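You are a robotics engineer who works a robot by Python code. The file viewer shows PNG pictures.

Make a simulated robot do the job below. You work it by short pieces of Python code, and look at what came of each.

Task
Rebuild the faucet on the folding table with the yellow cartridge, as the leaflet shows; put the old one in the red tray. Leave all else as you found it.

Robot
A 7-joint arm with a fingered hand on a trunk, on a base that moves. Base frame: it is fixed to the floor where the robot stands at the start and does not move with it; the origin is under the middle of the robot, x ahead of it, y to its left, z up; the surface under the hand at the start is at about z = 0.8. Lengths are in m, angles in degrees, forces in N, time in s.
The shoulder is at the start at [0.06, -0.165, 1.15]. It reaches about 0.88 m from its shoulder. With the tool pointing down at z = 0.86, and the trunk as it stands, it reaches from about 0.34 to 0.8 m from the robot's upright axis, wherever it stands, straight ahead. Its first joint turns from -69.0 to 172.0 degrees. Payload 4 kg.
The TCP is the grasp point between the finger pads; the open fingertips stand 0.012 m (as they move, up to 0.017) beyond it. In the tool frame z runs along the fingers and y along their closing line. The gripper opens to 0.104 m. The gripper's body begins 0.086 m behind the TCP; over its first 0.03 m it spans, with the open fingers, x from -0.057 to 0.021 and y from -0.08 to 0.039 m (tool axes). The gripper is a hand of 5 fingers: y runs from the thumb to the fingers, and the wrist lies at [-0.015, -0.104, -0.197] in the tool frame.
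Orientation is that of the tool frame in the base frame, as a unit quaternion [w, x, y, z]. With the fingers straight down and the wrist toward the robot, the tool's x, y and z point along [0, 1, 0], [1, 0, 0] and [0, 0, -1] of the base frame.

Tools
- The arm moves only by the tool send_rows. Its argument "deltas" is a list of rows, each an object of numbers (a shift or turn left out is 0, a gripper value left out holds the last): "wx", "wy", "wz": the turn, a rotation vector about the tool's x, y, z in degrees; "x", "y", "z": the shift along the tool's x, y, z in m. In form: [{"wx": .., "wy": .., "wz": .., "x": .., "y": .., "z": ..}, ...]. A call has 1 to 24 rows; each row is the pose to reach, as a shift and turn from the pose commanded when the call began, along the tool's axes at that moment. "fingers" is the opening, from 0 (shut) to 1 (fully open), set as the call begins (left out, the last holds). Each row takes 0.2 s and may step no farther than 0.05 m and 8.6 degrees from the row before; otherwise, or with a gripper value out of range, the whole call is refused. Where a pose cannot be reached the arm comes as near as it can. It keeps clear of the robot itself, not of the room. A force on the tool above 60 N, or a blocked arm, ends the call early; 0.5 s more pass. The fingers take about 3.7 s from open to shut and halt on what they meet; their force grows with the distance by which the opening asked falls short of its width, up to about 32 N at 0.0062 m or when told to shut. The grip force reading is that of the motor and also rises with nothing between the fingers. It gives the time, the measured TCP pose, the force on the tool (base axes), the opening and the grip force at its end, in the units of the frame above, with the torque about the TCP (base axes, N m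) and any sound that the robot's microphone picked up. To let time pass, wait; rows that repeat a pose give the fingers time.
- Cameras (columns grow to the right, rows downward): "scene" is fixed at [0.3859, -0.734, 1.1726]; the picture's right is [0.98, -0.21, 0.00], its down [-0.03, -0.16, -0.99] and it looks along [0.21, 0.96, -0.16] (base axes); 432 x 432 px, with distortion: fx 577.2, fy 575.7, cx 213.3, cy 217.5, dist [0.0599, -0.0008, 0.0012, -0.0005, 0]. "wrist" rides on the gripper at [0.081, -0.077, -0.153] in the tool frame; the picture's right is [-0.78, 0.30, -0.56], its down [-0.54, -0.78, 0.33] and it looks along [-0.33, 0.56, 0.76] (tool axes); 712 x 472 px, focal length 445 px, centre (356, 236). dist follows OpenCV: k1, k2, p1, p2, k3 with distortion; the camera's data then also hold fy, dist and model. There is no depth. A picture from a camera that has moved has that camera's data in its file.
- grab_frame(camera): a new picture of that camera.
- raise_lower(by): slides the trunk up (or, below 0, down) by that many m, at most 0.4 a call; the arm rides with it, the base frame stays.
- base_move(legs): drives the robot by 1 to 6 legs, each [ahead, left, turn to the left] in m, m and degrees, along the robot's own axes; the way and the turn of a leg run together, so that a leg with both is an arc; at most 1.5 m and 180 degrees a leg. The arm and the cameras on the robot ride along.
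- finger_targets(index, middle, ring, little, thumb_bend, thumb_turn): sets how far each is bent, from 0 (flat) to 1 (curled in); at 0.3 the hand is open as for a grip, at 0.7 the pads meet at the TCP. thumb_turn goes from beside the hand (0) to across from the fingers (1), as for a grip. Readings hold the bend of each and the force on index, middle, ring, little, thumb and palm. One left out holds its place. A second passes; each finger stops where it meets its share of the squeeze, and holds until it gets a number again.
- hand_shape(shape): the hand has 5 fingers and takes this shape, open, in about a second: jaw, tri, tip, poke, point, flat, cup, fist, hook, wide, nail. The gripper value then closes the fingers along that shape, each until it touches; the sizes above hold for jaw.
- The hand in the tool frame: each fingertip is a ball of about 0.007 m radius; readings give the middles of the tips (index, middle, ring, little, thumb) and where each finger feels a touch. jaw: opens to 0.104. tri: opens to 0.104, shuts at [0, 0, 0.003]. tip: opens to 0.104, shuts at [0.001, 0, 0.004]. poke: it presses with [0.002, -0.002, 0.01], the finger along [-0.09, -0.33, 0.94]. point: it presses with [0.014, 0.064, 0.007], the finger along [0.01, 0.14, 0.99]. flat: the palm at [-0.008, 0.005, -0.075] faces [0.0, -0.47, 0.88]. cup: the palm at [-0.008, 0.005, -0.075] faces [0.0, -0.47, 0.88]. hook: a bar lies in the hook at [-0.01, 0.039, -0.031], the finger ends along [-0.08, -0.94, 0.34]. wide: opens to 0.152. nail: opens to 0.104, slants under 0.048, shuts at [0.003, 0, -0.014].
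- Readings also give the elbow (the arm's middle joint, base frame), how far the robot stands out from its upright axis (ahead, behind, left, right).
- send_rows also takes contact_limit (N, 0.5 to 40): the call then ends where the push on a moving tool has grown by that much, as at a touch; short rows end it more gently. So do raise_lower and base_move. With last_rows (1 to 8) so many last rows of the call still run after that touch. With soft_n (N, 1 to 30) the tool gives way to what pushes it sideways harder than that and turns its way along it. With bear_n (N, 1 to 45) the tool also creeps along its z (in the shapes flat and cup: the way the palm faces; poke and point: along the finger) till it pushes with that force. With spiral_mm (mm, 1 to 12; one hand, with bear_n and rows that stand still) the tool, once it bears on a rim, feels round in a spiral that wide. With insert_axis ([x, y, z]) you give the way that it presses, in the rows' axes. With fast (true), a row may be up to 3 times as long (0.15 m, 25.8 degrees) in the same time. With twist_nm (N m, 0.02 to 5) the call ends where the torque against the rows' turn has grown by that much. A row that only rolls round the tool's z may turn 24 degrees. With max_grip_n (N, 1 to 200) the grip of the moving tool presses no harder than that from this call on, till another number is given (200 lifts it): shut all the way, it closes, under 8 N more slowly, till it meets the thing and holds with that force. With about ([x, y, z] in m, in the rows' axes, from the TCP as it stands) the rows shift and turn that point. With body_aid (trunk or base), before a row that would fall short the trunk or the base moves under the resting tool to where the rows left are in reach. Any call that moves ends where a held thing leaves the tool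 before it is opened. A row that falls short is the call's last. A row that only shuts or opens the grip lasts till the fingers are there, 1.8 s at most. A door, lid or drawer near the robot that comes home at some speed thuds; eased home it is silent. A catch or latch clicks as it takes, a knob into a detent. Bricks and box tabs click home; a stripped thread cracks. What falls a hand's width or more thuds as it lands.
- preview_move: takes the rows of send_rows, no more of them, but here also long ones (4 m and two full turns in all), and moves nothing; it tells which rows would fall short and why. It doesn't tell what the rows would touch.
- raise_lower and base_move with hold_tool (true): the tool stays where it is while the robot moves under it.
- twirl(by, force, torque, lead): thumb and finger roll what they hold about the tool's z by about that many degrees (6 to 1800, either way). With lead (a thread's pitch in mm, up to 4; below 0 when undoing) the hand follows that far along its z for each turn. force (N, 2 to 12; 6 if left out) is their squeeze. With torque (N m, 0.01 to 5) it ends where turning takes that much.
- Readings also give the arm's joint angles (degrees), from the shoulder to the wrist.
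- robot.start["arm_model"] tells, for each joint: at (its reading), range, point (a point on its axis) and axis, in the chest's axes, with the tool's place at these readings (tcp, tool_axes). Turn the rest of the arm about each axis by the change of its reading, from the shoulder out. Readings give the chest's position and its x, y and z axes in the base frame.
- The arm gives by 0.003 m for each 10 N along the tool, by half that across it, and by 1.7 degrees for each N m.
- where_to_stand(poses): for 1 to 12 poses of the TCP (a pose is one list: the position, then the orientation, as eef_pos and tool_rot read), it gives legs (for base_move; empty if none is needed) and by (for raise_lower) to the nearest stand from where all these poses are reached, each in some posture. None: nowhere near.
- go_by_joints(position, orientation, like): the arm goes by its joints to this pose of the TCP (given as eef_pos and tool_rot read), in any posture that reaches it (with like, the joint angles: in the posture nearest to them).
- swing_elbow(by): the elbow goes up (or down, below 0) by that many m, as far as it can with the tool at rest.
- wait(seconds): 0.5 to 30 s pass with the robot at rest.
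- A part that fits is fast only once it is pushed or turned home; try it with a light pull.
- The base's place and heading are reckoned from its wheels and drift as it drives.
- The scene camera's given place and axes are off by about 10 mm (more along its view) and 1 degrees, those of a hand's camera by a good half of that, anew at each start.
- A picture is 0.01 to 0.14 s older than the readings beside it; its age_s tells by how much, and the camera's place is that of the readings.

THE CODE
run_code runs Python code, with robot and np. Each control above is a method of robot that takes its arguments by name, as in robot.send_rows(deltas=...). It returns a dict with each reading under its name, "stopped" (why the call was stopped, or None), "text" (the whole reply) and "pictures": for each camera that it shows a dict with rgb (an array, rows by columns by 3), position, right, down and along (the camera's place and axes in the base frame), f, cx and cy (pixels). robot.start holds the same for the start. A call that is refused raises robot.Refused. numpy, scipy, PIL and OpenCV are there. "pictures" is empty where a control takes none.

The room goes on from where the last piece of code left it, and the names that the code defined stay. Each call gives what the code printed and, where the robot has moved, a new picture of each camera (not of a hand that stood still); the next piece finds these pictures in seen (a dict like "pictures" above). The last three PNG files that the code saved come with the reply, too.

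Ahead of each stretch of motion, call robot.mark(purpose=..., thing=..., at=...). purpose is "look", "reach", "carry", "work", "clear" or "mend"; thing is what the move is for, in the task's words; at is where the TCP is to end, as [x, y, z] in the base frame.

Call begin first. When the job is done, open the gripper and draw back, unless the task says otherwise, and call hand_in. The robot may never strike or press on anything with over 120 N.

Request:
begin()

```text
The code runs in /workdir/runs/start0.
clock: 0.0
eef_pos: [0.4586, -0.25, 1.1161]
tool_rot: [-0.001, 0.707, 0.707, 0.0]
force: [0.1, 0.7, -0.3]
moment: [-0.01, -0.02, 0.02]
finger_gap: 0.1035
grasp_force: 0.1
shape: jaw
bend: [0.3, 0.3, 0.3, 0.3, 0.3, 0.97]
finger forces: [0.1, 0.0, 0.1, 0.0, 0.0, 0.0]
fingertips: [[0.0057, 0.0574, 0.0027], [-0.0112, 0.0586, 0.0042], [-0.028, 0.0588, 0.0002], [-0.0428, 0.0571, -0.0184], [0.0002, -0.0594, 0.0019]]
joint angles: [-3.4, 124.7, 17.8, 123.8, 98.8, -53.5, 48.4]
elbow: [0.0934, -0.4418, 1.3466]
trunk travel left (down, up): [-0.645, 0.265]
robot x, y, heading: [0.0039, -0.0041, 0.0]
stands out: [0.535, 0.24, 0.24, 0.527]
chest position: [0.0019, -0.004, 1.1556]
chest axes: [[1.0, 0.0, -0.0014], [0.0, 1.0, 0.0032], [0.0014, -0.0032, 1.0]]
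at 0 s; pictures: scene, wrist
```

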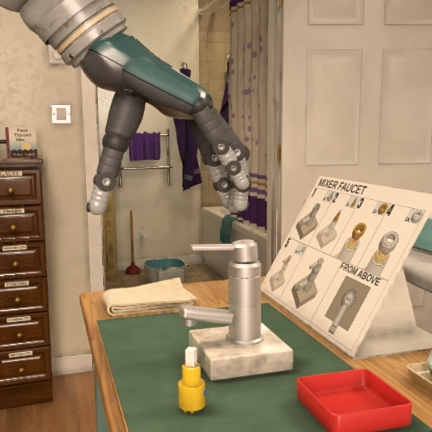

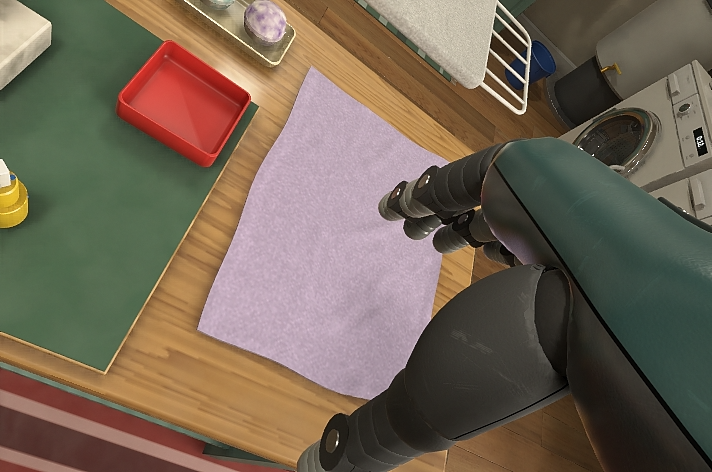

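```python
from PIL import Image
import cv2
print(robot.start.keys())
print(robot.start['arm_model'])
for k,p in robot.start['pictures'].items():
    print(k,{a:b for a,b in p.items() if a!='rgb'})
ims=[robot.grab_frame(camera='scene') for i in range(12)]
print(ims[0].keys())
sc=np.mean([i['pictures']['scene']['rgb'].astype(float) for i in ims],0)
def crop(im,box,s,name):
    x0,y0,x1,y1=box
    c=cv2.resize(np.clip(im[y0:y1,x0:x1],0,255).astype(np.uint8),None,fx=s,fy=s,interpolation=cv2.INTER_CUBIC)
    Image.fromarray(c).save(name)
crop(sc,(255,165,432,365),6,'a.png')
crop(sc,(160,225,320,425),6,'b.png')
crop(sc,(0,0,432,432),2.5,'c.png')
```

```text
dict_keys(['stopped', 'text', 'clock', 'eef_pos', 'tool_rot', 'force', 'moment', 'finger_gap', 'grasp_force', 'shape', 'bend', 'finger forces', 'fingertips', 'joint angles', 'elbow', 'trunk travel left (down, up)', 'robot x, y, heading', 'stands out', 'chest position', 'chest axes', 'pictures', 'arm_model'])
{'at': [-3.41, 124.7, 17.81, 123.75, 98.8, -53.54, 48.4], 'range': [[-66.0, 170.0], [-23.0, 147.0], [-147.0, 147.0], [2.0, 144.0], [-164.0, 164.0], [-115.0, 115.0], [-172.0, 172.0]], 'point': [[0.0584, -0.0913, -0.0047], [0.0584, -0.1613, -0.0045], [0.0618, -0.245, 0.0537], [0.089, -0.4368, 0.1935], [0.1805, -0.3869, 0.1893], [0.3511, -0.2561, 0.1556], [0.3843, -0.2563, 0.1118]], 'axis': [[0.0, -1.0, 0.0032], [-0.9983, 0.0002, 0.0581], [0.033, -0.8204, 0.5709], [-0.26, 0.5445, 0.7975], [0.784, 0.6011, -0.1549], [0.5968, -0.6614, 0.4542], [0.6032, -0.0035, -0.7976]], 'slides': [False, False, False, False, False, False, False], 'tcp': [0.4559, -0.242, -0.0415], 'tool_axes': [[-0.0006, 1.0, -0.0048], [1.0, 0.0006, 0.0017], [0.0017, -0.0048, -1.0]]}
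scene {'position': array([ 0.3859, -0.734 ,  1.1726]), 'right': array([ 0.9768, -0.2142,  0.    ]), 'down': array([-0.0342, -0.1561, -0.9871]), 'along': array([ 0.2115,  0.9642, -0.1598]), 'f': 577.2, 'cx': 213.3, 'cy': 217.5, 'fy': 575.7, 'dist': array([ 0.0599, -0.0008,  0.0012, -0.0005,  0.    ]), 'model': 'radial', 'age_s': 0.046}
wrist {'position': array([ 0.3825, -0.1684,  1.2681]), 'right': array([ 0.2965, -0.7778,  0.5541]), 'down': array([-0.7768, -0.534 , -0.3337]), 'along': array([ 0.5555, -0.3315, -0.7625]), 'f': 444.6, 'cx': 356.0, 'cy': 236.0, 'age_s': 0.037}
dict_keys(['stopped', 'text', 'taken', 'pictures'])
at 0 s; pictures: a.png, b.png, c.png
```

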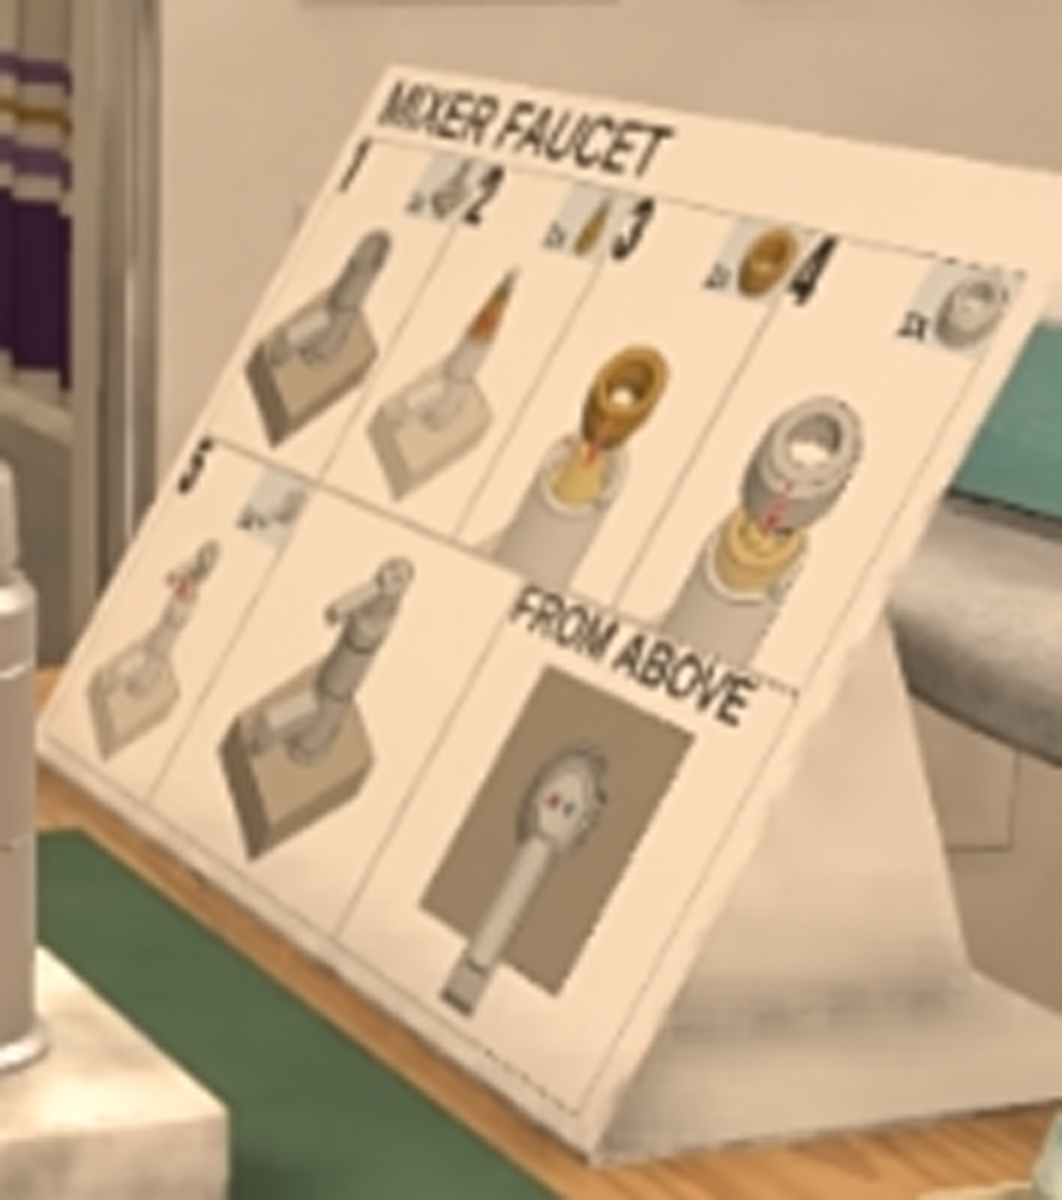

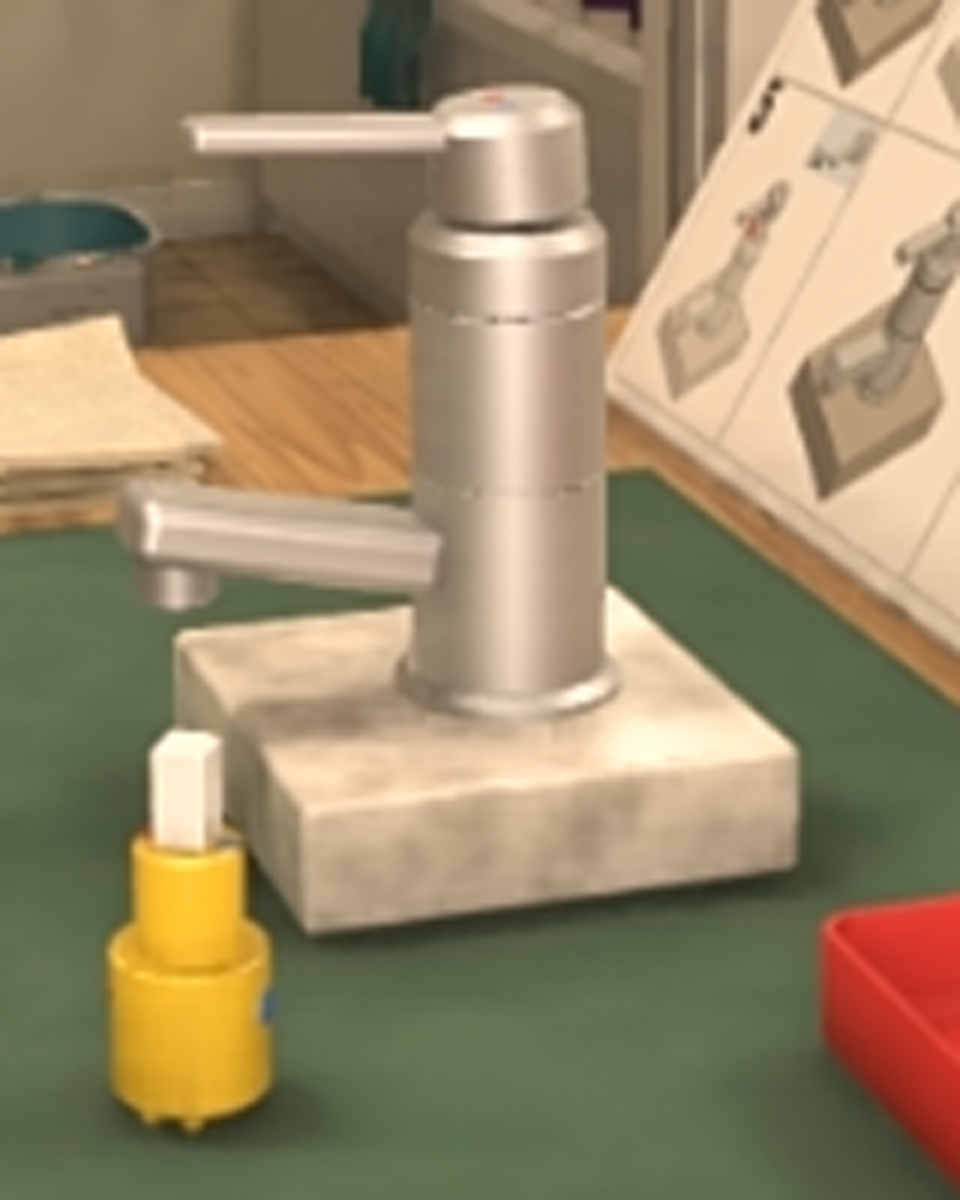

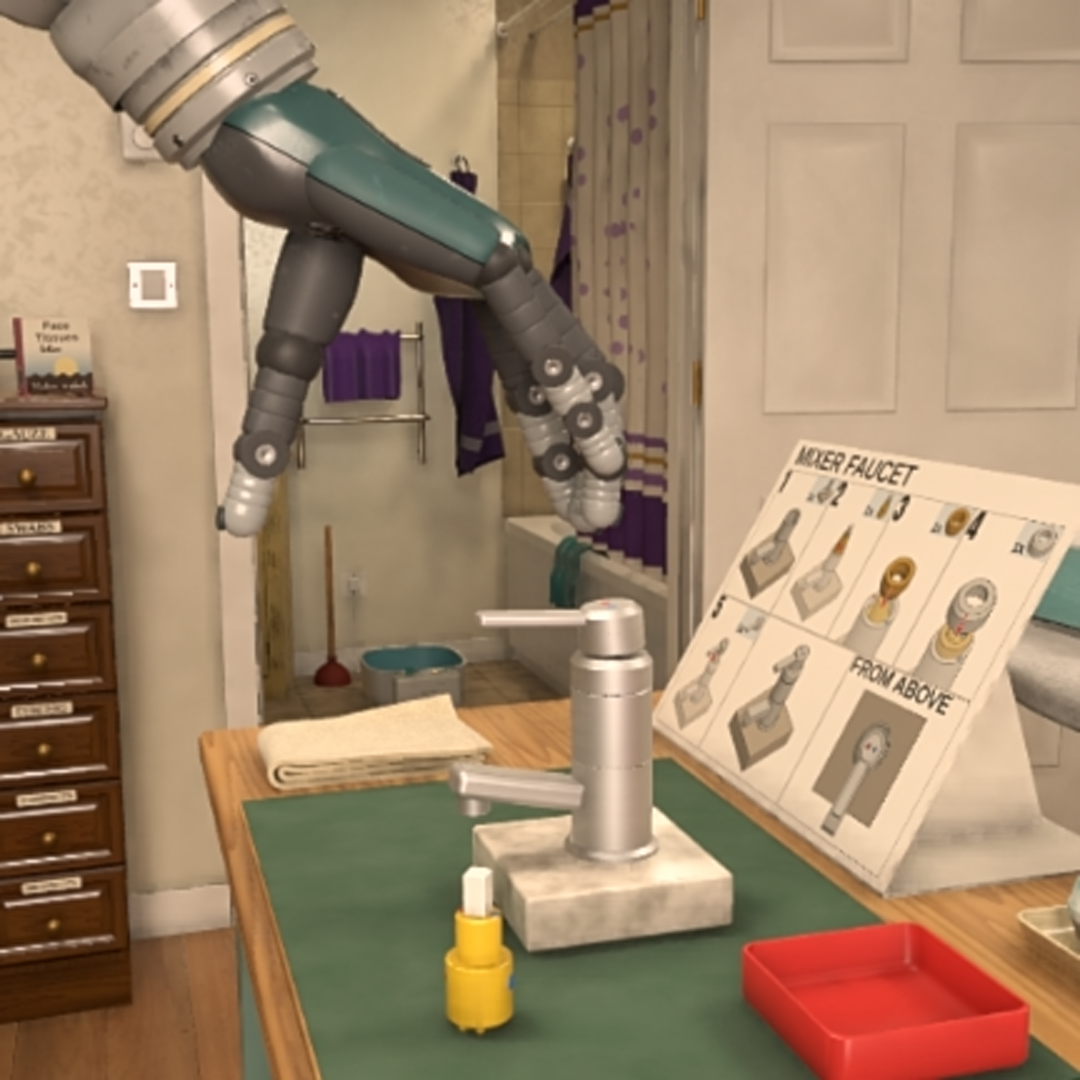

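```python
from scipy.spatial.transform import Rotation as Rot
from scipy.optimize import least_squares
np.set_printoptions(precision=4,suppress=True,linewidth=160)
def camR(p): 
    M=np.stack([p['right'],p['down'],p['along']],1)
    u,s,vt=np.linalg.svd(M); return u@vt
def ray(p,u,v):
    K=np.array([[p['f'],0,p['cx']],[0,p.get('fy',p['f']),p['cy']],[0,0,1]])
    d=p.get('dist',np.zeros(5))
    n=cv2.undistortPoints(np.array([[[u,v]]],float),K,np.array(d,float))[0,0]
    r=camR(p)@np.array([n[0],n[1],1]); return np.array(p['position']),r/np.linalg.norm(r)
def proj(p,X):
    X=np.atleast_2d(np.array(X,float))
    K=np.array([[p['f'],0,p['cx']],[0,p.get('fy',p['f']),p['cy']],[0,0,1]])
    d=p.get('dist',np.zeros(5))
    Xc=(X-p['position'])@camR(p)
    uv,_=cv2.projectPoints(Xc,np.zeros(3),np.zeros(3),K,np.array(d,float))
    return uv[:,0] if len(X)>1 else uv[0,0]
def onz(p,u,v,z):
    o,r=ray(p,u,v); return o+r*(z-o[2])/r[2]
def tri(*obs):
    A=np.zeros((3,3));b=np.zeros(3);rs=[]
    for p,u,v in obs:
        o,r=ray(p,u,v);M=np.eye(3)-np.outer(r,r);A+=M;b+=M@o;rs.append((o,M))
    X=np.linalg.solve(A,b); return X,[round(float(np.linalg.norm(M@(X-o))),4) for o,M in rs]
def grab(cam,n=6):
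    fr=[robot.grab_frame(camera=cam)['pictures'][cam] for i in range(n)]
    p=dict(fr[-1]); p['rgb']=np.mean([f['rgb'].astype(float) for f in fr],0); return p
def cropg(im,box,s,name,step=10,pts=None,grid=True):
    x0,y0,x1,y1=box
    c=cv2.resize(np.clip(im[y0:y1,x0:x1],0,255).astype(np.uint8),None,fx=s,fy=s,interpolation=cv2.INTER_CUBIC)
    c=np.ascontiguousarray(c)
    if grid:
        for x in range((x0//step+1)*step,x1,step):
            X=int((x-x0+.5)*s); cv2.line(c,(X,0),(X,8),(0,255,255),1); cv2.putText(c,str(x),(X-12,20),0,0.4,(0,255,255),1)
        for y in range((y0//step+1)*step,y1,step):
            Y=int((y-y0+.5)*s); cv2.line(c,(0,Y),(8,Y),(0,255,255),1); cv2.putText(c,str(y),(10,Y+4),0,0.4,(0,255,255),1)
    if pts is not None:
        for u,v in pts:
            cv2.circle(c,(int(round((u-x0+.5)*s)),int(round((v-y0+.5)*s))),1,(255,0,255),-1)
    Image.fromarray(c).save(name)
S0=grab('scene'); W0=grab('wrist')
cropg(W0['rgb'],(0,0,280,250),4,'a.png',20)
cropg(S0['rgb'],(160,300,432,432),4,'b.png',20)
```

```text
at 0 s; pictures: a.png, b.png
```

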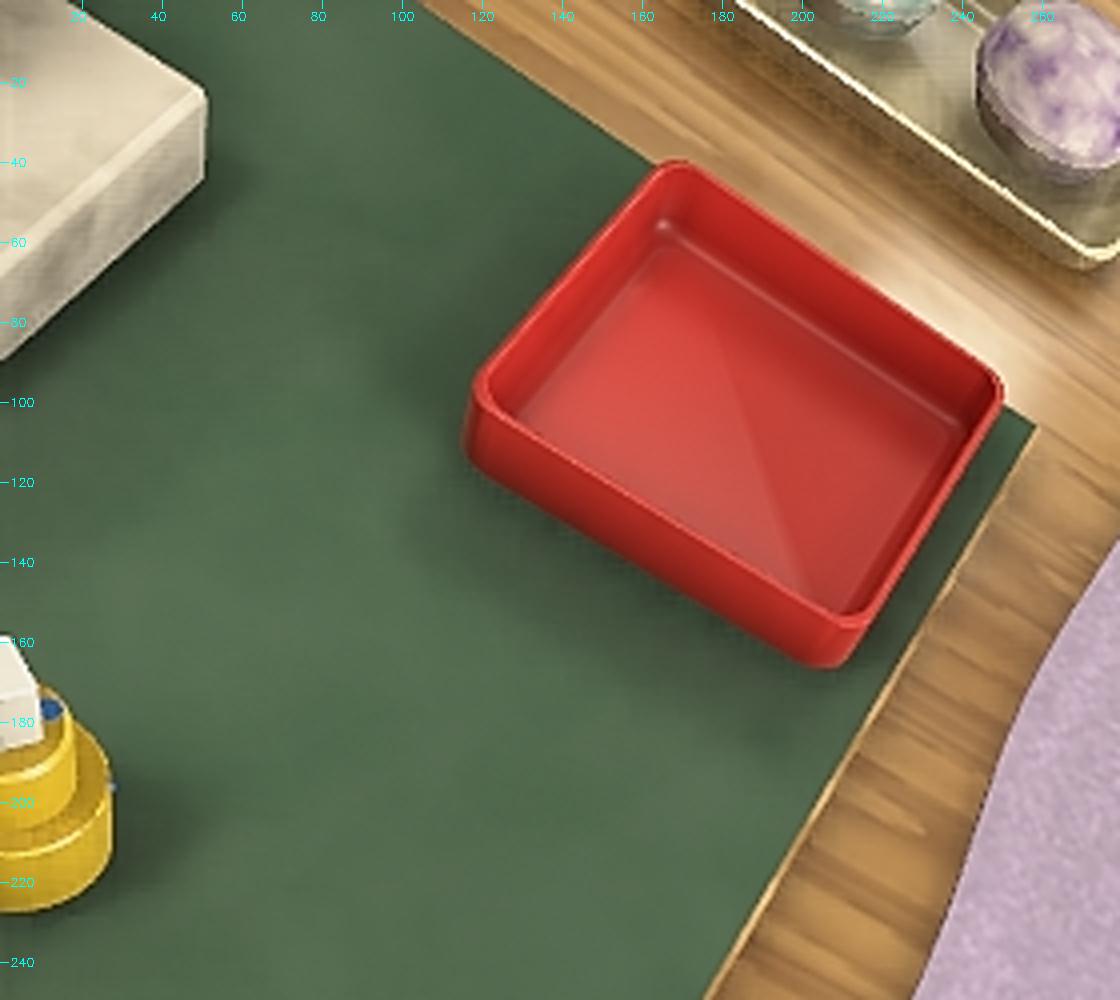

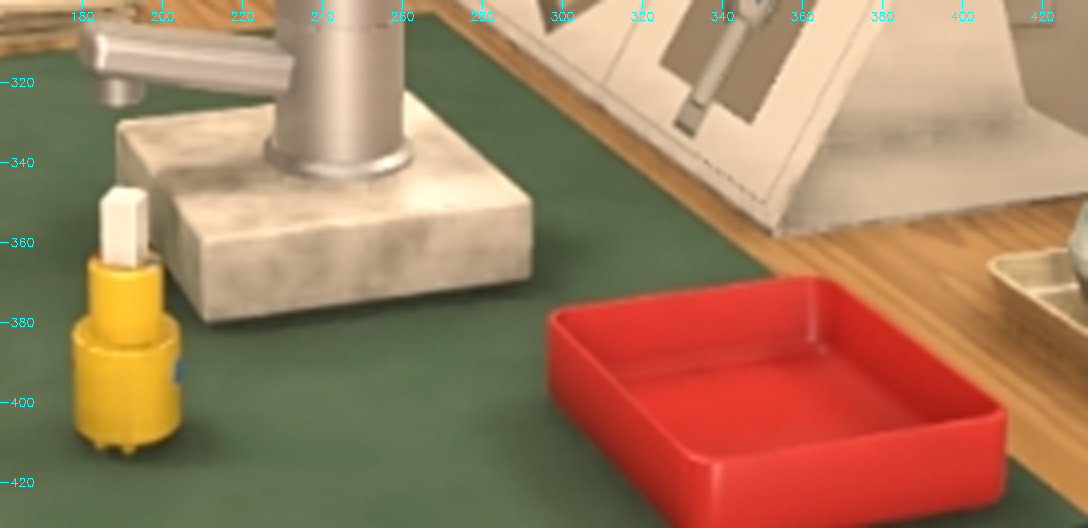

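```python
pairs={'marb top':((292,349),(51,23)),'marb bot':((292,368),(50.5,44)),
'tray far-left':((297.5,378),(118.5,96)),'tray far-right':((365,369),(169,39.5)),'tray near-right':((410,402),(250,97)),'tray near-left':((334,414.5),(212,155)),
'blue dot':((198,365),(12.5,176.5)),'blue rib':((204,390),(27.5,196))}
for k,(a,b) in pairs.items(): print(k,tri((S0,*a),(W0,*b)))
for z in (0.80,0.81):
    print(z)
    for k,uv in {'marb fl':(211,380),'marb fr':(292,368),'cart':(191,409),'leaf':(354,358),'mat far l':(98,320),'mat far r':(268,303)}.items(): print(k,onz(S0,*uv,z))
    for k,uv in {'mat nl':(106,372),'mat nr':(258,106),'marb':(50.5,44)}.items(): print(k,onz(W0,*uv,z))
```

```text
marb top (array([0.6762, 0.0224, 0.8545]), [0.009, 0.009])
marb bot (array([0.6765, 0.0222, 0.8252]), [0.0087, 0.0087])
tray far-left (array([ 0.6544, -0.0582,  0.8482]), [0.0088, 0.0088])
tray far-right (array([ 0.7503, -0.0557,  0.852 ]), [0.0089, 0.0089])
tray near-right (array([ 0.7539, -0.157 ,  0.8541]), [0.0072, 0.0072])
tray near-left (array([ 0.6589, -0.1596,  0.8493]), [0.0076, 0.0076])
blue dot (array([ 0.5228, -0.0515,  0.8731]), [0.0075, 0.0075])
blue rib (array([ 0.5275, -0.0602,  0.8427]), [0.006, 0.006])
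0.8
marb fl [0.5548 0.0518 0.8   ]
marb fr [0.6858 0.0667 0.8   ]
cart [ 0.5108 -0.0274  0.8   ]
leaf [0.7966 0.0831 0.8   ]
mat far l [0.3985 0.3563 0.8   ]
mat far r [0.7496 0.387  0.8   ]
mat nl [ 0.4426 -0.1913  0.8   ]
mat nr [ 0.8091 -0.1707  0.8   ]
marb [0.7044 0.0347 0.8   ]
0.81
marb fl [0.5503 0.0307 0.81  ]
marb fr [0.6777 0.0452 0.81  ]
cart [ 0.5074 -0.0464  0.81  ]
leaf [0.7856 0.0612 0.81  ]
mat far l [0.3981 0.327  0.81  ]
mat far r [0.7399 0.3569 0.81  ]
mat nl [ 0.4414 -0.1908  0.81  ]
mat nr [ 0.8    -0.1707  0.81  ]
marb [0.6976 0.0304 0.81  ]
at 0 s; pictures: none, as the robot has not moved
```

```python
R0=np.array([[0,1,0],[1,0,0],[0,0,-1.]]).T
def Ryaw(a): return Rot.from_euler('z',a,degrees=True).as_matrix()@R0
def q2R(q): return Rot.from_quat([q[1],q[2],q[3],q[0]]).as_matrix()
def R2q(R):
    q=Rot.from_matrix(R).as_quat(); return [float(q[3]),float(q[0]),float(q[1]),float(q[2])]
last=robot.start
def pose(r=None):
    r=r or last; return np.array(r['eef_pos'],float),q2R(r['tool_rot'])
def yawof(R): return np.degrees(np.arctan2(R[1,1],R[0,1]))
p_,R_=pose()
camT_R=R_.T@camR(W0); camT_p=R_.T@(W0['position']-p_)
print(camT_R,camT_p)
def wcam(p,R):
    M=R@camT_R; return dict(position=p+R@camT_p,right=M[:,0],down=M[:,1],along=M[:,2],f=W0['f'],cx=356.,cy=236.)
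tips=np.array(last['fingertips'])@R_.T+p_
print(proj(S0,tips)); print(proj(W0,tips), proj(W0,p_))
cropg(S0['rgb'],(60,120,280,240),5,'a.png',20,pts=proj(S0,tips))
cropg(W0['rgb'],(270,150,520,472),3,'b.png',20,pts=proj(W0,tips))
print('faucet base',onz(S0,244.5,338.5,0.852), 'leaflet',onz(S0,354,358,.82),onz(S0,261,288,.82))
o,r=ray(S0,244.5,242); print('top',o+r*(0.085-o[1])/r[1])
pts={'top':[0.62,0.08,0.99],'base':[0.62,0.08,0.85],'cart':[0.51,-0.055,0.86],'lf br':[0.77,0.04,0.82],'lf bl':[0.77,0.42,0.82],'lf tr':[0.9,0.04,1.03],'lf tl':[0.9,0.42,1.03]}
for P,y in [([0.53,-0.09,1.11],35),([0.56,-0.02,1.1],50),([0.58,0.02,1.09],60),([0.62,0.08,1.06],60),([0.62,0.08,1.06],80)]:
    c=wcam(np.array(P),Ryaw(y)); print(P,y,{k:proj(c,v).round().tolist() for k,v in pts.items()})
```

```text
[[-0.777  -0.5345 -0.3326]
 [ 0.2958 -0.7764  0.5566]
 [-0.5557  0.3341  0.7613]] [ 0.0818 -0.0763 -0.1518]
[[238.4304 192.1926]
 [244.8403 196.1696]
 [250.5584 193.8363]
 [253.9351 172.8847]
 [103.6935 195.2719]]
[[382.2864 212.4351]
 [406.4446 230.2283]
 [435.8357 244.9322]
 [483.2365 251.5219]
 [306.8456 472.9333]] [360.3268 320.4567]
faucet base [0.6106 0.0706 0.852 ] leaflet [0.7746 0.0392 0.82  ] [0.7478 0.4319 0.82  ]
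top [0.6134 0.085  0.9979]
[0.53, -0.09, 1.11] 35 {'top': [249.0, 100.0], 'base': [198.0, 179.0], 'cart': [152.0, 351.0], 'lf br': [313.0, 188.0], 'lf bl': [179.0, -66.0], 'lf tr': [493.0, 78.0], 'lf tl': [333.0, -210.0]}
[0.56, -0.02, 1.1] 50 {'top': [302.0, 199.0], 'base': [236.0, 256.0], 'cart': [139.0, 442.0], 'lf br': [352.0, 280.0], 'lf bl': [278.0, 19.0], 'lf tr': [563.0, 209.0], 'lf tl': [446.0, -81.0]}
[0.58, 0.02, 1.09] 60 {'top': [314.0, 258.0], 'base': [240.0, 303.0], 'cart': [96.0, 501.0], 'lf br': [360.0, 342.0], 'lf bl': [324.0, 68.0], 'lf tr': [599.0, 300.0], 'lf tl': [503.0, -9.0]}
[0.62, 0.08, 1.06] 60 {'top': [287.0, 345.0], 'base': [208.0, 372.0], 'cart': [9.0, 658.0], 'lf br': [353.0, 402.0], 'lf bl': [314.0, 83.0], 'lf tr': [633.0, 366.0], 'lf tl': [515.0, -2.0]}
[0.62, 0.08, 1.06] 80 {'top': [287.0, 345.0], 'base': [208.0, 372.0], 'cart': [-80.0, 582.0], 'lf br': [339.0, 461.0], 'lf bl': [389.0, 149.0], 'lf tr': [656.0, 510.0], 'lf tl': [596.0, 113.0]}
at 0 s; pictures: a.png, b.png
```

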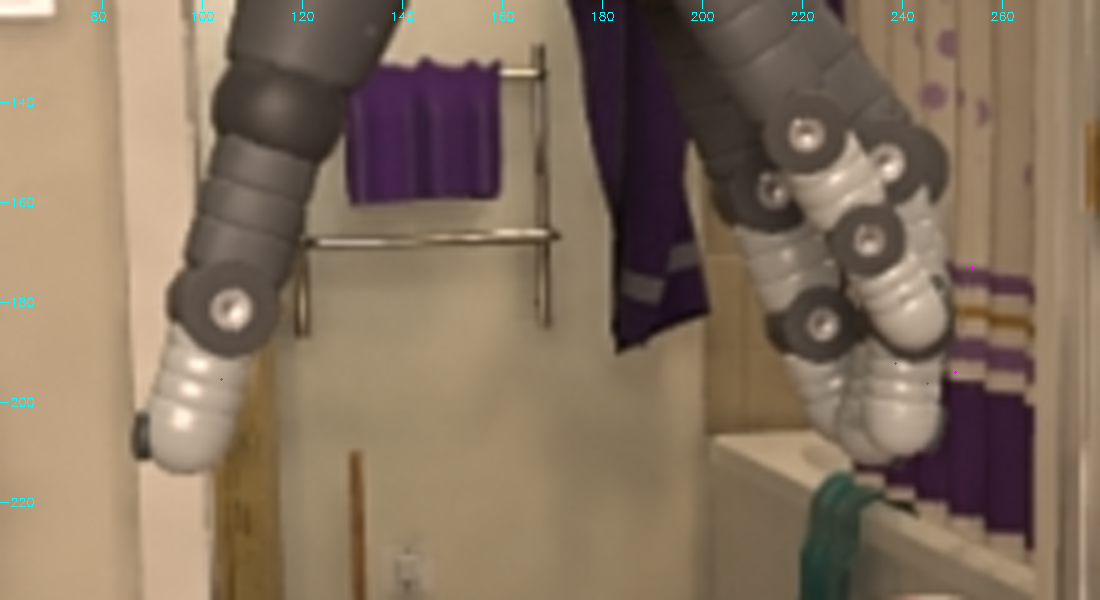

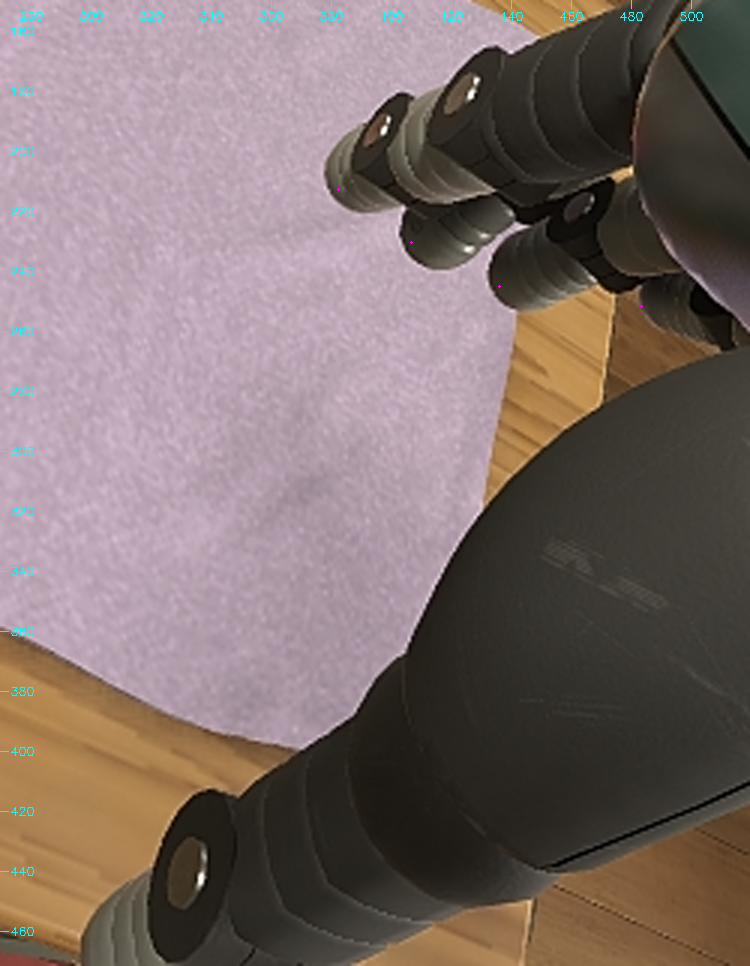

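```python
from scipy.spatial.transform import Slerp
LOG=[]
def keep(r,show=True):
    global last
    last=r; LOG.append(r)
    if show: brief(r)
    return r
def brief(r):
    p,R=pose(r)
    tilt=np.degrees(np.arccos(np.clip(-R[2,2],-1,1)))
    print('t',r.get('clock'),'pos',p,'yaw %.1f tilt %.1f'%(yawof(R),tilt),'F',r['force'],'M',r['moment'],'gap',r['finger_gap'],'grip',r['grasp_force'],'ff',r['finger forces'],'stop:',r['stopped'])
    for k in r:
        if k not in robot.start and k!='pictures': print('   ',k,':',r[k])
def mkrows(Ps,Rs,base=None):
    p0,Rb=base or pose()
    rows=[]
    for P,R in zip(Ps,Rs):
        d=Rb.T@(np.array(P)-p0); w=Rot.from_matrix(Rb.T@R).as_rotvec(degrees=True)
        rows.append(dict(x=float(d[0]),y=float(d[1]),z=float(d[2]),wx=float(w[0]),wy=float(w[1]),wz=float(w[2])))
    return rows
def plan(way,R1=None,step=0.035,astep=7,rad=0.04,base=None,rot=(0,1),nmin=2):
    p0,Rb=base or pose()
    if R1 is None: R1=Rb
    W=[p0]+[np.array(w,float) for w in way]
    pts=[W[0]]
    for i in range(1,len(W)-1):
        a,b,c=W[i-1],W[i],W[i+1]
        la,lc=np.linalg.norm(b-a),np.linalg.norm(c-b)
        rr=rad[i-1] if hasattr(rad,'__len__') else rad
        ra=min(rr,la*(0.95 if i==1 else 0.5)); rc=min(rr,lc*(0.95 if i==len(W)-2 else 0.5))
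        A=b+(a-b)/la*ra; C=b+(c-b)/lc*rc
        for t in np.linspace(0,1,15): pts.append((1-t)**2*A+2*t*(1-t)*b+t*t*C)
    pts.append(W[-1]); pts=np.array(pts)
    s=np.r_[0,np.cumsum(np.linalg.norm(np.diff(pts,axis=0),axis=1))]; L=s[-1]
    w=Rot.from_matrix(Rb.T@R1).as_rotvec(); ang=np.degrees(np.linalg.norm(w))
    for n in range(nmin,200):
        t=(np.arange(n)+.5)/n; v=np.minimum(1,np.minimum(t,1-t)/0.25+0.08); u=np.cumsum(v)/v.sum()
        ur=np.clip((u-rot[0])/(rot[1]-rot[0]),0,1)
        if np.diff(np.r_[0,u]).max()*L<=step and np.diff(np.r_[0,ur]).max()*ang<=astep: break
    Ps=[np.array([np.interp(x*L,s,pts[:,k]) for k in range(3)]) for x in u]
    Rs=[Rb@Rot.from_rotvec(w*x).as_matrix() for x in ur]
    return Ps,Rs
def go(way,R1=None,fingers=None,step=0.035,astep=7,rad=0.04,base=None,rot=(0,1),nmin=2,hold=0,**kw):
    Ps,Rs=plan(way,R1,step,astep,rad,base,rot,nmin)
    Ps+= [Ps[-1]]*hold; Rs+=[Rs[-1]]*hold
    assert len(Ps)<=24,len(Ps)
    if fingers is not None: kw['fingers']=fingers
    return keep(robot.send_rows(deltas=mkrows(Ps,Rs,base),**kw))
import inspect
try: print(inspect.signature(robot.send_rows), robot.send_rows.__doc__)
except Exception as e: print(e)
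for y in (60,90):
    Ps,Rs=plan([[0.62,0.08,1.06],[0.62,0.08,0.96]],Ryaw(y)); print(len(Ps),robot.preview_move(deltas=mkrows(Ps,Rs))['text'])
# visibility of the leaflet along the way in
mask=np.zeros((472,712),np.uint8)
cv2.fillPoly(mask,[np.array([(375,200),(430,162),(520,137),(570,140),(712,222),(712,472),(295,472),(330,412),(400,375),(440,300),(440,250)])],1)
g=np.array([[0.77+0.13*a,0.04+0.38*b,0.83+0.2*a] for a in np.linspace(0,1,10) for b in np.linspace(0,1,14)])
def vis(c,X):
    uv=proj(c,X).round().astype(int); ok=(uv[:,0]>=0)&(uv[:,0]<712)&(uv[:,1]>=0)&(uv[:,1]<472)
    ok[ok]=mask[uv[ok,1],uv[ok,0]]==0; return ok.mean()
for P in ([0.5,-0.12,1.11],[0.5,-0.06,1.1],[0.52,-0.02,1.1],[0.54,0.02,1.09],[0.57,0.05,1.08]):
    print(P,[(y,round(vis(wcam(np.array(P),Ryaw(y)),g),2)) for y in (20,30,40,50,60,70)])
```

```text
(**given) None
17 would fall short: row 11, 12, 13, 14, 15, 16, 17 (row 11: joint 1, 2 at its end (1 is at the shoulder); short by 0.026 m and 3.0 degrees; another posture of the arm reaches the last pose; with body_aid the robot looks for a place from which the rows are in reach)
fingertips at the last pose, as now bent (base frame): [[0.643, 0.135, 0.956], [0.658, 0.128, 0.955], [0.673, 0.119, 0.959], [0.685, 0.11, 0.978], [0.59, 0.031, 0.957]]
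17 would fall short: row 11, 12, 13, 14, 15, 16, 17 (row 11: joint 1, 2 at its end (1 is at the shoulder); short by 0.028 m and 5.0 degrees; another posture of the arm reaches the last pose; with body_aid the robot looks for a place from which the rows are in reach)
fingertips at the last pose, as now bent (base frame): [[0.613, 0.14, 0.956], [0.63, 0.141, 0.955], [0.647, 0.141, 0.959], [0.662, 0.139, 0.978], [0.619, 0.023, 0.957]]
[0.5, -0.12, 1.11] [(20, np.float64(0.23)), (30, np.float64(0.35)), (40, np.float64(0.49)), (50, np.float64(0.61)), (60, np.float64(0.69)), (70, np.float64(0.62))]
[0.5, -0.06, 1.1] [(20, np.float64(0.34)), (30, np.float64(0.48)), (40, np.float64(0.58)), (50, np.float64(0.62)), (60, np.float64(0.64)), (70, np.float64(0.49))]
[0.52, -0.02, 1.1] [(20, np.float64(0.46)), (30, np.float64(0.57)), (40, np.float64(0.61)), (50, np.float64(0.66)), (60, np.float64(0.62)), (70, np.float64(0.44))]
[0.54, 0.02, 1.09] [(20, np.float64(0.54)), (30, np.float64(0.59)), (40, np.float64(0.64)), (50, np.float64(0.66)), (60, np.float64(0.59)), (70, np.float64(0.4))]
[0.57, 0.05, 1.08] [(20, np.float64(0.59)), (30, np.float64(0.61)), (40, np.float64(0.66)), (50, np.float64(0.66)), (60, np.float64(0.6)), (70, np.float64(0.44))]
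at 0 s; pictures: scene, wrist
```

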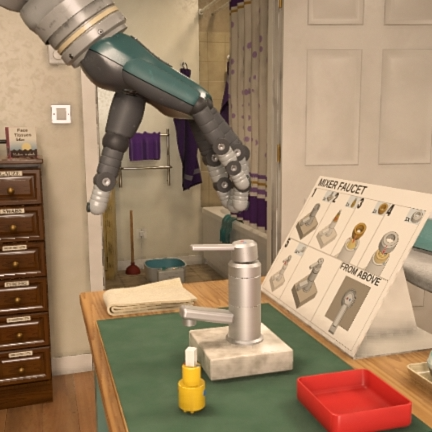

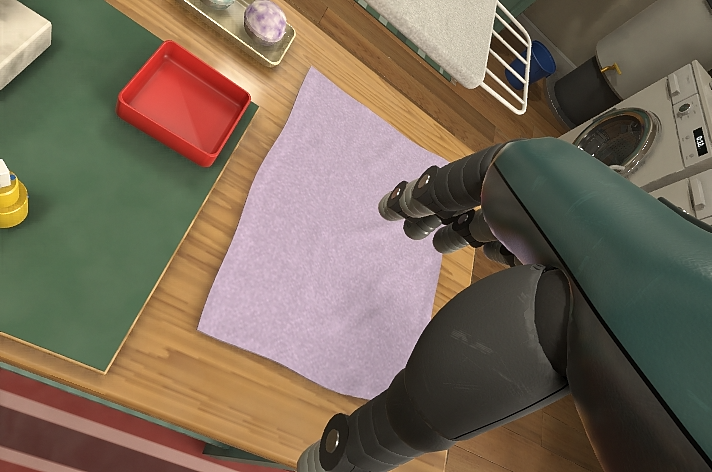

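```python
AM=robot.start['arm_model']; q0=np.array(AM['at']); QR=np.array(AM['range']); AP=np.array(AM['point']); AX=np.array(AM['axis']); AX/=np.linalg.norm(AX,axis=1)[:,None]
def fk(q,chest=None):
    chest=np.array(last['chest position']) if chest is None else chest
    R=np.eye(3);t=np.zeros(3);P=[]
    for i in range(7):
        P.append(R@AP[i]+t+chest)
        Ri=Rot.from_rotvec(AX[i]*np.radians(q[i]-q0[i])).as_matrix()
        t=t+R@(AP[i]-Ri@AP[i]); R=R@Ri
    return R@np.array(AM['tcp'])+t+chest, R@np.array(AM['tool_axes']).T, np.array(P)
def ik(P,R,qi,chest=None,w=0.002):
    mid=QR.mean(1);half=(QR[:,1]-QR[:,0])/2
    def f(q):
        p,r,_=fk(q,chest); return np.r_[p-P,0.3*Rot.from_matrix(R.T@r).as_rotvec(),w*((q-mid)/half)**3]
    s=least_squares(f,np.clip(qi,QR[:,0]+1,QR[:,1]-1),bounds=(QR[:,0],QR[:,1]),x_scale=50,max_nfev=80)
    return s.x,np.linalg.norm(s.fun[:6])
rng=np.random.default_rng(0)
for P,y in [([0.62,0.08,0.98],60),([0.62,0.08,0.98],90)]:
    out=[]
    for k in range(10):
        q,e=ik(np.array(P),Ryaw(y),rng.uniform(QR[:,0],QR[:,1]))
        if e<0.002 and not any(np.abs(q-o).max()<8 for o in out): out.append(q); print(P,y,q.round(),fk(q)[2][3])
print()
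qi=np.array([70,60,-30,70,40,0,0.])
for P in ([0.62,0.08,0.96],[0.62,0.08,1.08],[0.51,-0.05,0.87],[0.70,-0.1,0.88],[0.5,0.2,0.84],[0.55,-0.14,0.84]):
    for y in (0,30,60,90,120):
        q,e=ik(np.array(P),Ryaw(y),qi); print(P,y,q.round(),round(e,4),fk(q)[2][3])
print(robot.where_to_stand(poses=[list(P)+R2q(Ryaw(60)) for P in ([0.62,0.08,0.96],[0.62,0.08,1.08],[0.51,-0.05,0.87],[0.70,-0.1,0.88],[0.55,-0.14,0.83])])['text'])
```

```text
[0.62, 0.08, 0.98] 60 [ 115.   14. -127.   77.  -45.   33.  160.] [ 0.3677 -0.2338  1.281 ]
[0.62, 0.08, 0.98] 60 [  73.   16.  -57.   77. -109.   76.  172.] [ 0.3807 -0.2414  1.064 ]
[0.62, 0.08, 0.98] 60 [ 83.  20. -74.  77.  83. -65.  -5.] [ 0.3845 -0.2638  1.1156]
[0.62, 0.08, 0.98] 90 [ 93.  15. -91.  60. -59.  66. 129.] [ 0.3932 -0.2348  1.1705]
[0.62, 0.08, 0.98] 90 [ 83.  14. -70.  60. 102. -76. -47.] [ 0.3936 -0.2267  1.117 ]

[0.62, 0.08, 0.96] 0 [ 92.  15. -92.  86.  57. -78.  76.] 0.0 [ 0.3941 -0.2316  1.1654]
[0.62, 0.08, 0.96] 30 [ 84.  20. -81.  86.  62. -66.  39.] 0.0 [ 0.3848 -0.2653  1.1232]
[0.62, 0.08, 0.96] 60 [ 80.  20. -73.  77.  82. -64.  -6.] 0.0 [ 0.3827 -0.264   1.1022]
[0.62, 0.08, 0.96] 90 [ 81.  14. -70.  60. 100. -75. -48.] 0.0 [ 0.3921 -0.2271  1.1049]
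[0.62, 0.08, 0.96] 120 [ 86.   0. -73.  32. 111. -94. -87.] 0.0 [ 0.4    -0.1476  1.133 ]
[0.62, 0.08, 1.08] 0 [108.  13. -93.  82.  73. -80.  71.] 0.0 [ 0.3798 -0.2245  1.2536]
[0.62, 0.08, 1.08] 30 [100.  19. -83.  82.  77. -71.  36.] 0.0 [ 0.3827 -0.2581  1.2104]
[0.62, 0.08, 1.08] 60 [ 94.  19. -74.  73.  92. -71.  -5.] 0.0 [ 0.3875 -0.2551  1.1814]
[0.62, 0.08, 1.08] 90 [ 94.  12. -71.  55. 108. -82. -45.] 0.0 [ 0.3962 -0.2147  1.1794]
[0.62, 0.08, 1.08] 120 [  98.   -6.  -69.   19.  112. -105.  -86.] 0.0002 [ 0.3925 -0.1131  1.2055]
[0.51, -0.05, 0.87] 0 [ 76.  41. -90. 119.  40. -81.  82.] 0.0 [ 0.322  -0.3739  1.0876]
[0.51, -0.05, 0.87] 30 [ 64.  47. -75. 117.  49. -65.  41.] 0.0 [ 0.284  -0.4016  1.0503]
[0.51, -0.05, 0.87] 60 [ 61.  47. -68. 108.  74. -59.  -4.] 0.0 [ 0.278  -0.4028  1.0404]
[0.51, -0.05, 0.87] 90 [ 64.  42. -68.  96.  97. -68. -45.] 0.0 [ 0.3    -0.3816  1.0425]
[0.51, -0.05, 0.87] 120 [ 72.  35. -76.  83. 111. -82. -77.] 0.0 [ 0.3361 -0.3466  1.0666]
[0.7, -0.1, 0.88] 0 [ 73.  31. -75.  77.  47. -67.  49.] 0.0 [ 0.3511 -0.3222  1.0682]
[0.7, -0.1, 0.88] 30 [ 69.  32. -66.  71.  66. -59.   5.] 0.0 [ 0.3424 -0.3288  1.0524]
[0.7, -0.1, 0.88] 60 [ 70.  26. -60.  54.  87. -67. -42.] 0.0 [ 0.3578 -0.3002  1.0544]
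[0.7, -0.1, 0.88] 90 [ 79.   9. -53.  15.  91. -87. -89.] 0.0002 [ 0.3949 -0.2039  1.0999]
[0.7, -0.1, 0.88] 120 [  84.    5.  -90.    7.  123.  -97. -117.] 0.0384 [ 0.3991 -0.1747  1.117 ]
[0.5, 0.2, 0.84] 0 [ 78.  -2. -97.  89.  41. -87.  96.] 0.0 [ 0.3912 -0.1332  1.0767]
[0.5, 0.2, 0.84] 30 [ 70.   6. -88.  94.  38. -72.  62.] 0.0 [ 0.3809 -0.1838  1.0373]
[0.5, 0.2, 0.84] 60 [ 67.  10. -81.  90.  55. -59.  20.] 0.0 [ 0.3722 -0.2056  1.0202]
[0.5, 0.2, 0.84] 90 [ 67.   8. -78.  79.  82. -60. -26.] 0.0 [ 0.3754 -0.1928  1.0245]
[0.5, 0.2, 0.84] 120 [ 71.   0. -78.  61. 101. -74. -66.] 0.0 [ 0.3826 -0.1465  1.0424]
[0.55, -0.14, 0.84] 0 [ 62.  51. -75. 112.  38. -71.  65.] 0.0 [ 0.2637 -0.4188  1.0489]
[0.55, -0.14, 0.84] 30 [ 54.  54. -64. 107.  57. -57.  22.] 0.0 [ 0.239  -0.4306  1.0339]
[0.55, -0.14, 0.84] 60 [ 54.  52. -59.  96.  84. -59. -26.] 0.0 [ 0.2479 -0.4213  1.0275]
[0.55, -0.14, 0.84] 90 [ 60.  46. -63.  82. 102. -73. -63.] 0.0 [ 0.2827 -0.3964  1.0362]
[0.55, -0.14, 0.84] 120 [ 71.  38. -77.  68. 113. -87. -93.] 0.0 [ 0.3266 -0.3598  1.0655]
legs: [[0.075, 0.0, 0.0]]
by: 0.0
at 0 s; pictures: scene, wrist
```

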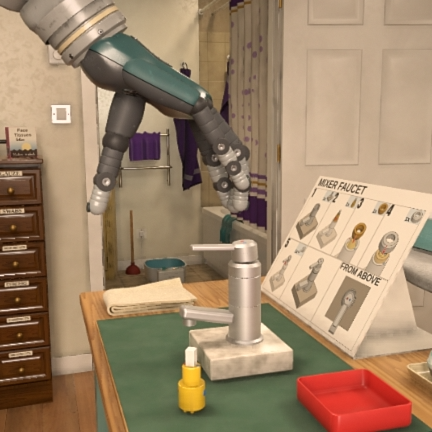

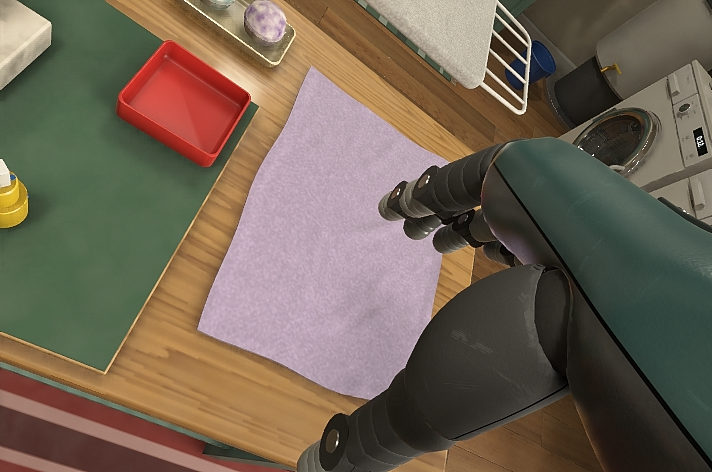

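```python
P1=np.array([0.52,-0.06,1.10]); Y1=50
q1,e=ik(P1,Ryaw(Y1),np.array([90,45,-70,100,90,-65,10.])); print(q1,e)
for t in np.linspace(0,1,6):
    p,R,J=fk(q0+(q1-q0)*t); print(p,J[3],R[:,2])
robot.mark(purpose='reach',thing='faucet lever',at=P1.tolist())
keep(robot.go_by_joints(position=P1.tolist(),orientation=R2q(Ryaw(Y1)),like=q1.tolist()))
print(last['text'])
S1=grab('scene');W1=grab('wrist');L1=last
crop(W1['rgb'],(0,0,712,472),2,'a.png')
```

```text
[ 98.4572  47.8313 -75.313  105.9035  95.0712 -71.8887  10.7692] 2.3730299884440815e-06
[ 0.4578 -0.246   1.1141] [ 0.0909 -0.4408  1.3491] [ 0.0017 -0.0048 -1.    ]
[ 0.453  -0.3147  1.113 ] [ 0.0466 -0.486   1.2653] [ 0.0617  0.1622 -0.9848]
[ 0.4662 -0.3099  1.0852] [ 0.0652 -0.5049  1.1769] [ 0.0564  0.3218 -0.9451]
[ 0.4956 -0.2421  1.07  ] [ 0.136  -0.4963  1.1231] [-0.0094  0.3835 -0.9235]
[ 0.5165 -0.1449  1.0794] [ 0.2273 -0.4613  1.1283] [-0.0633  0.2781 -0.9585]
[ 0.52 -0.06  1.1 ] [ 0.2996 -0.4041  1.1929] [ 0.  0. -1.]
t 4.7 pos [ 0.5202 -0.0606  1.0997] yaw 50.1 tilt 0.2 F [-0.8, -0.3, -0.6] M [0.01, -0.02, 0.04] gap 0.1035 grip 0.0 ff [0.0, 0.0, 0.1, 0.0, 0.0, 0.0] stop: None
clock: 4.7
eef_pos: [0.5202, -0.0606, 1.0997]
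tool_rot: [-0.001, 0.341, 0.94, -0.001]
force: [-0.8, -0.3, -0.6]
moment: [0.01, -0.02, 0.04]
finger_gap: 0.1035
grasp_force: 0.0
shape: jaw
bend: [0.3, 0.3, 0.3, 0.3, 0.3, 0.97]
finger forces: [0.0, 0.0, 0.1, 0.0, 0.0, 0.0]
fingertips: [[0.0057, 0.0574, 0.0027], [-0.0112, 0.0586, 0.0042], [-0.028, 0.0588, 0.0002], [-0.0428, 0.0571, -0.0184], [0.0002, -0.0594, 0.0019]]
joint angles: [96.1, 47.3, -72.4, 106.7, 93.3, -73.7, 11.6]
elbow: [0.3035, -0.4027, 1.1822]
trunk travel left (down, up): [-0.645, 0.265]
robot x, y, heading: [0.0039, -0.0041, 0.0]
stands out: [0.599, 0.24, 0.24, 0.479]
chest position: [0.0039, -0.0022, 1.1543]
chest axes: [[1.0, 0.0, -0.0026], [0.0, 1.0, 0.0025], [0.0026, -0.0025, 1.0]]
at 5 s; pictures: scene, wrist, a.png
```

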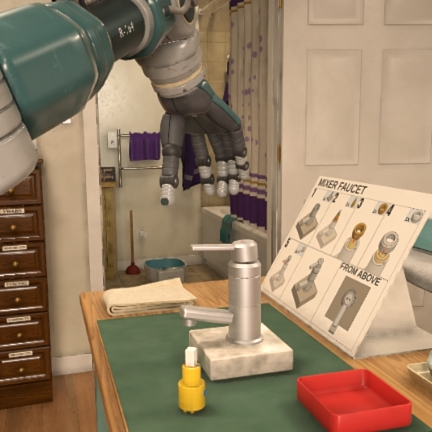

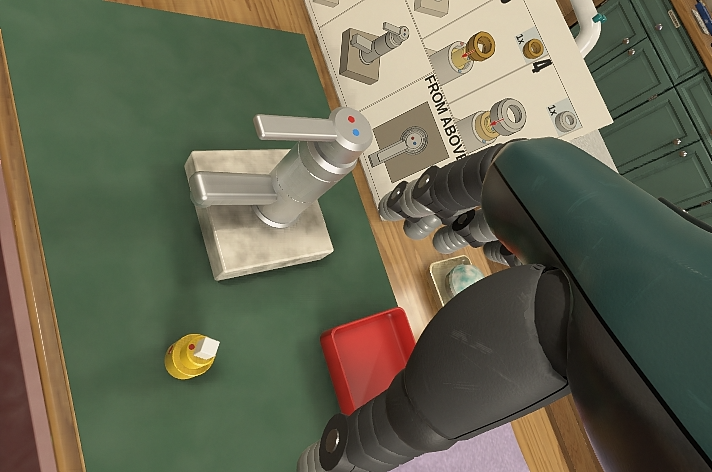

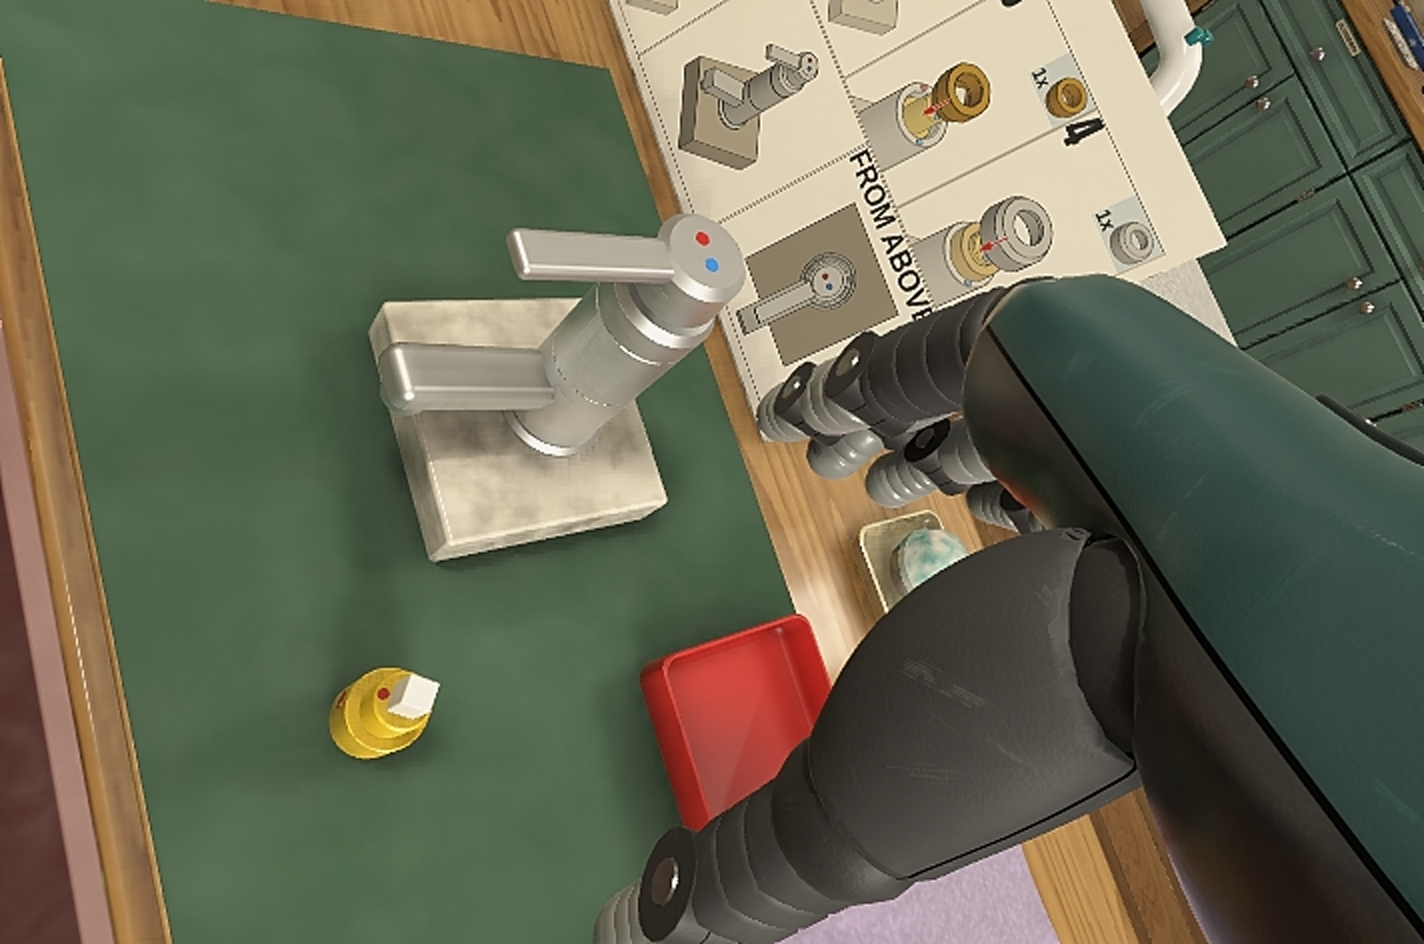

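```python
W1=grab('wrist',12)
im=np.clip(W1['rgb'],0,255).astype(np.uint8)
c=cv2.resize(im[0:200,320:600],None,fx=5,fy=5,interpolation=cv2.INTER_CUBIC)
Image.fromarray(c).rotate(68,expand=True,resample=Image.BICUBIC).save('a.png')
cropg(W1['rgb'],(170,90,400,300),5,'b.png',10)
cropg(W1['rgb'],(150,315,240,395),12,'c.png',10)
```

```text
at 5 s; pictures: a.png, b.png, c.png
```

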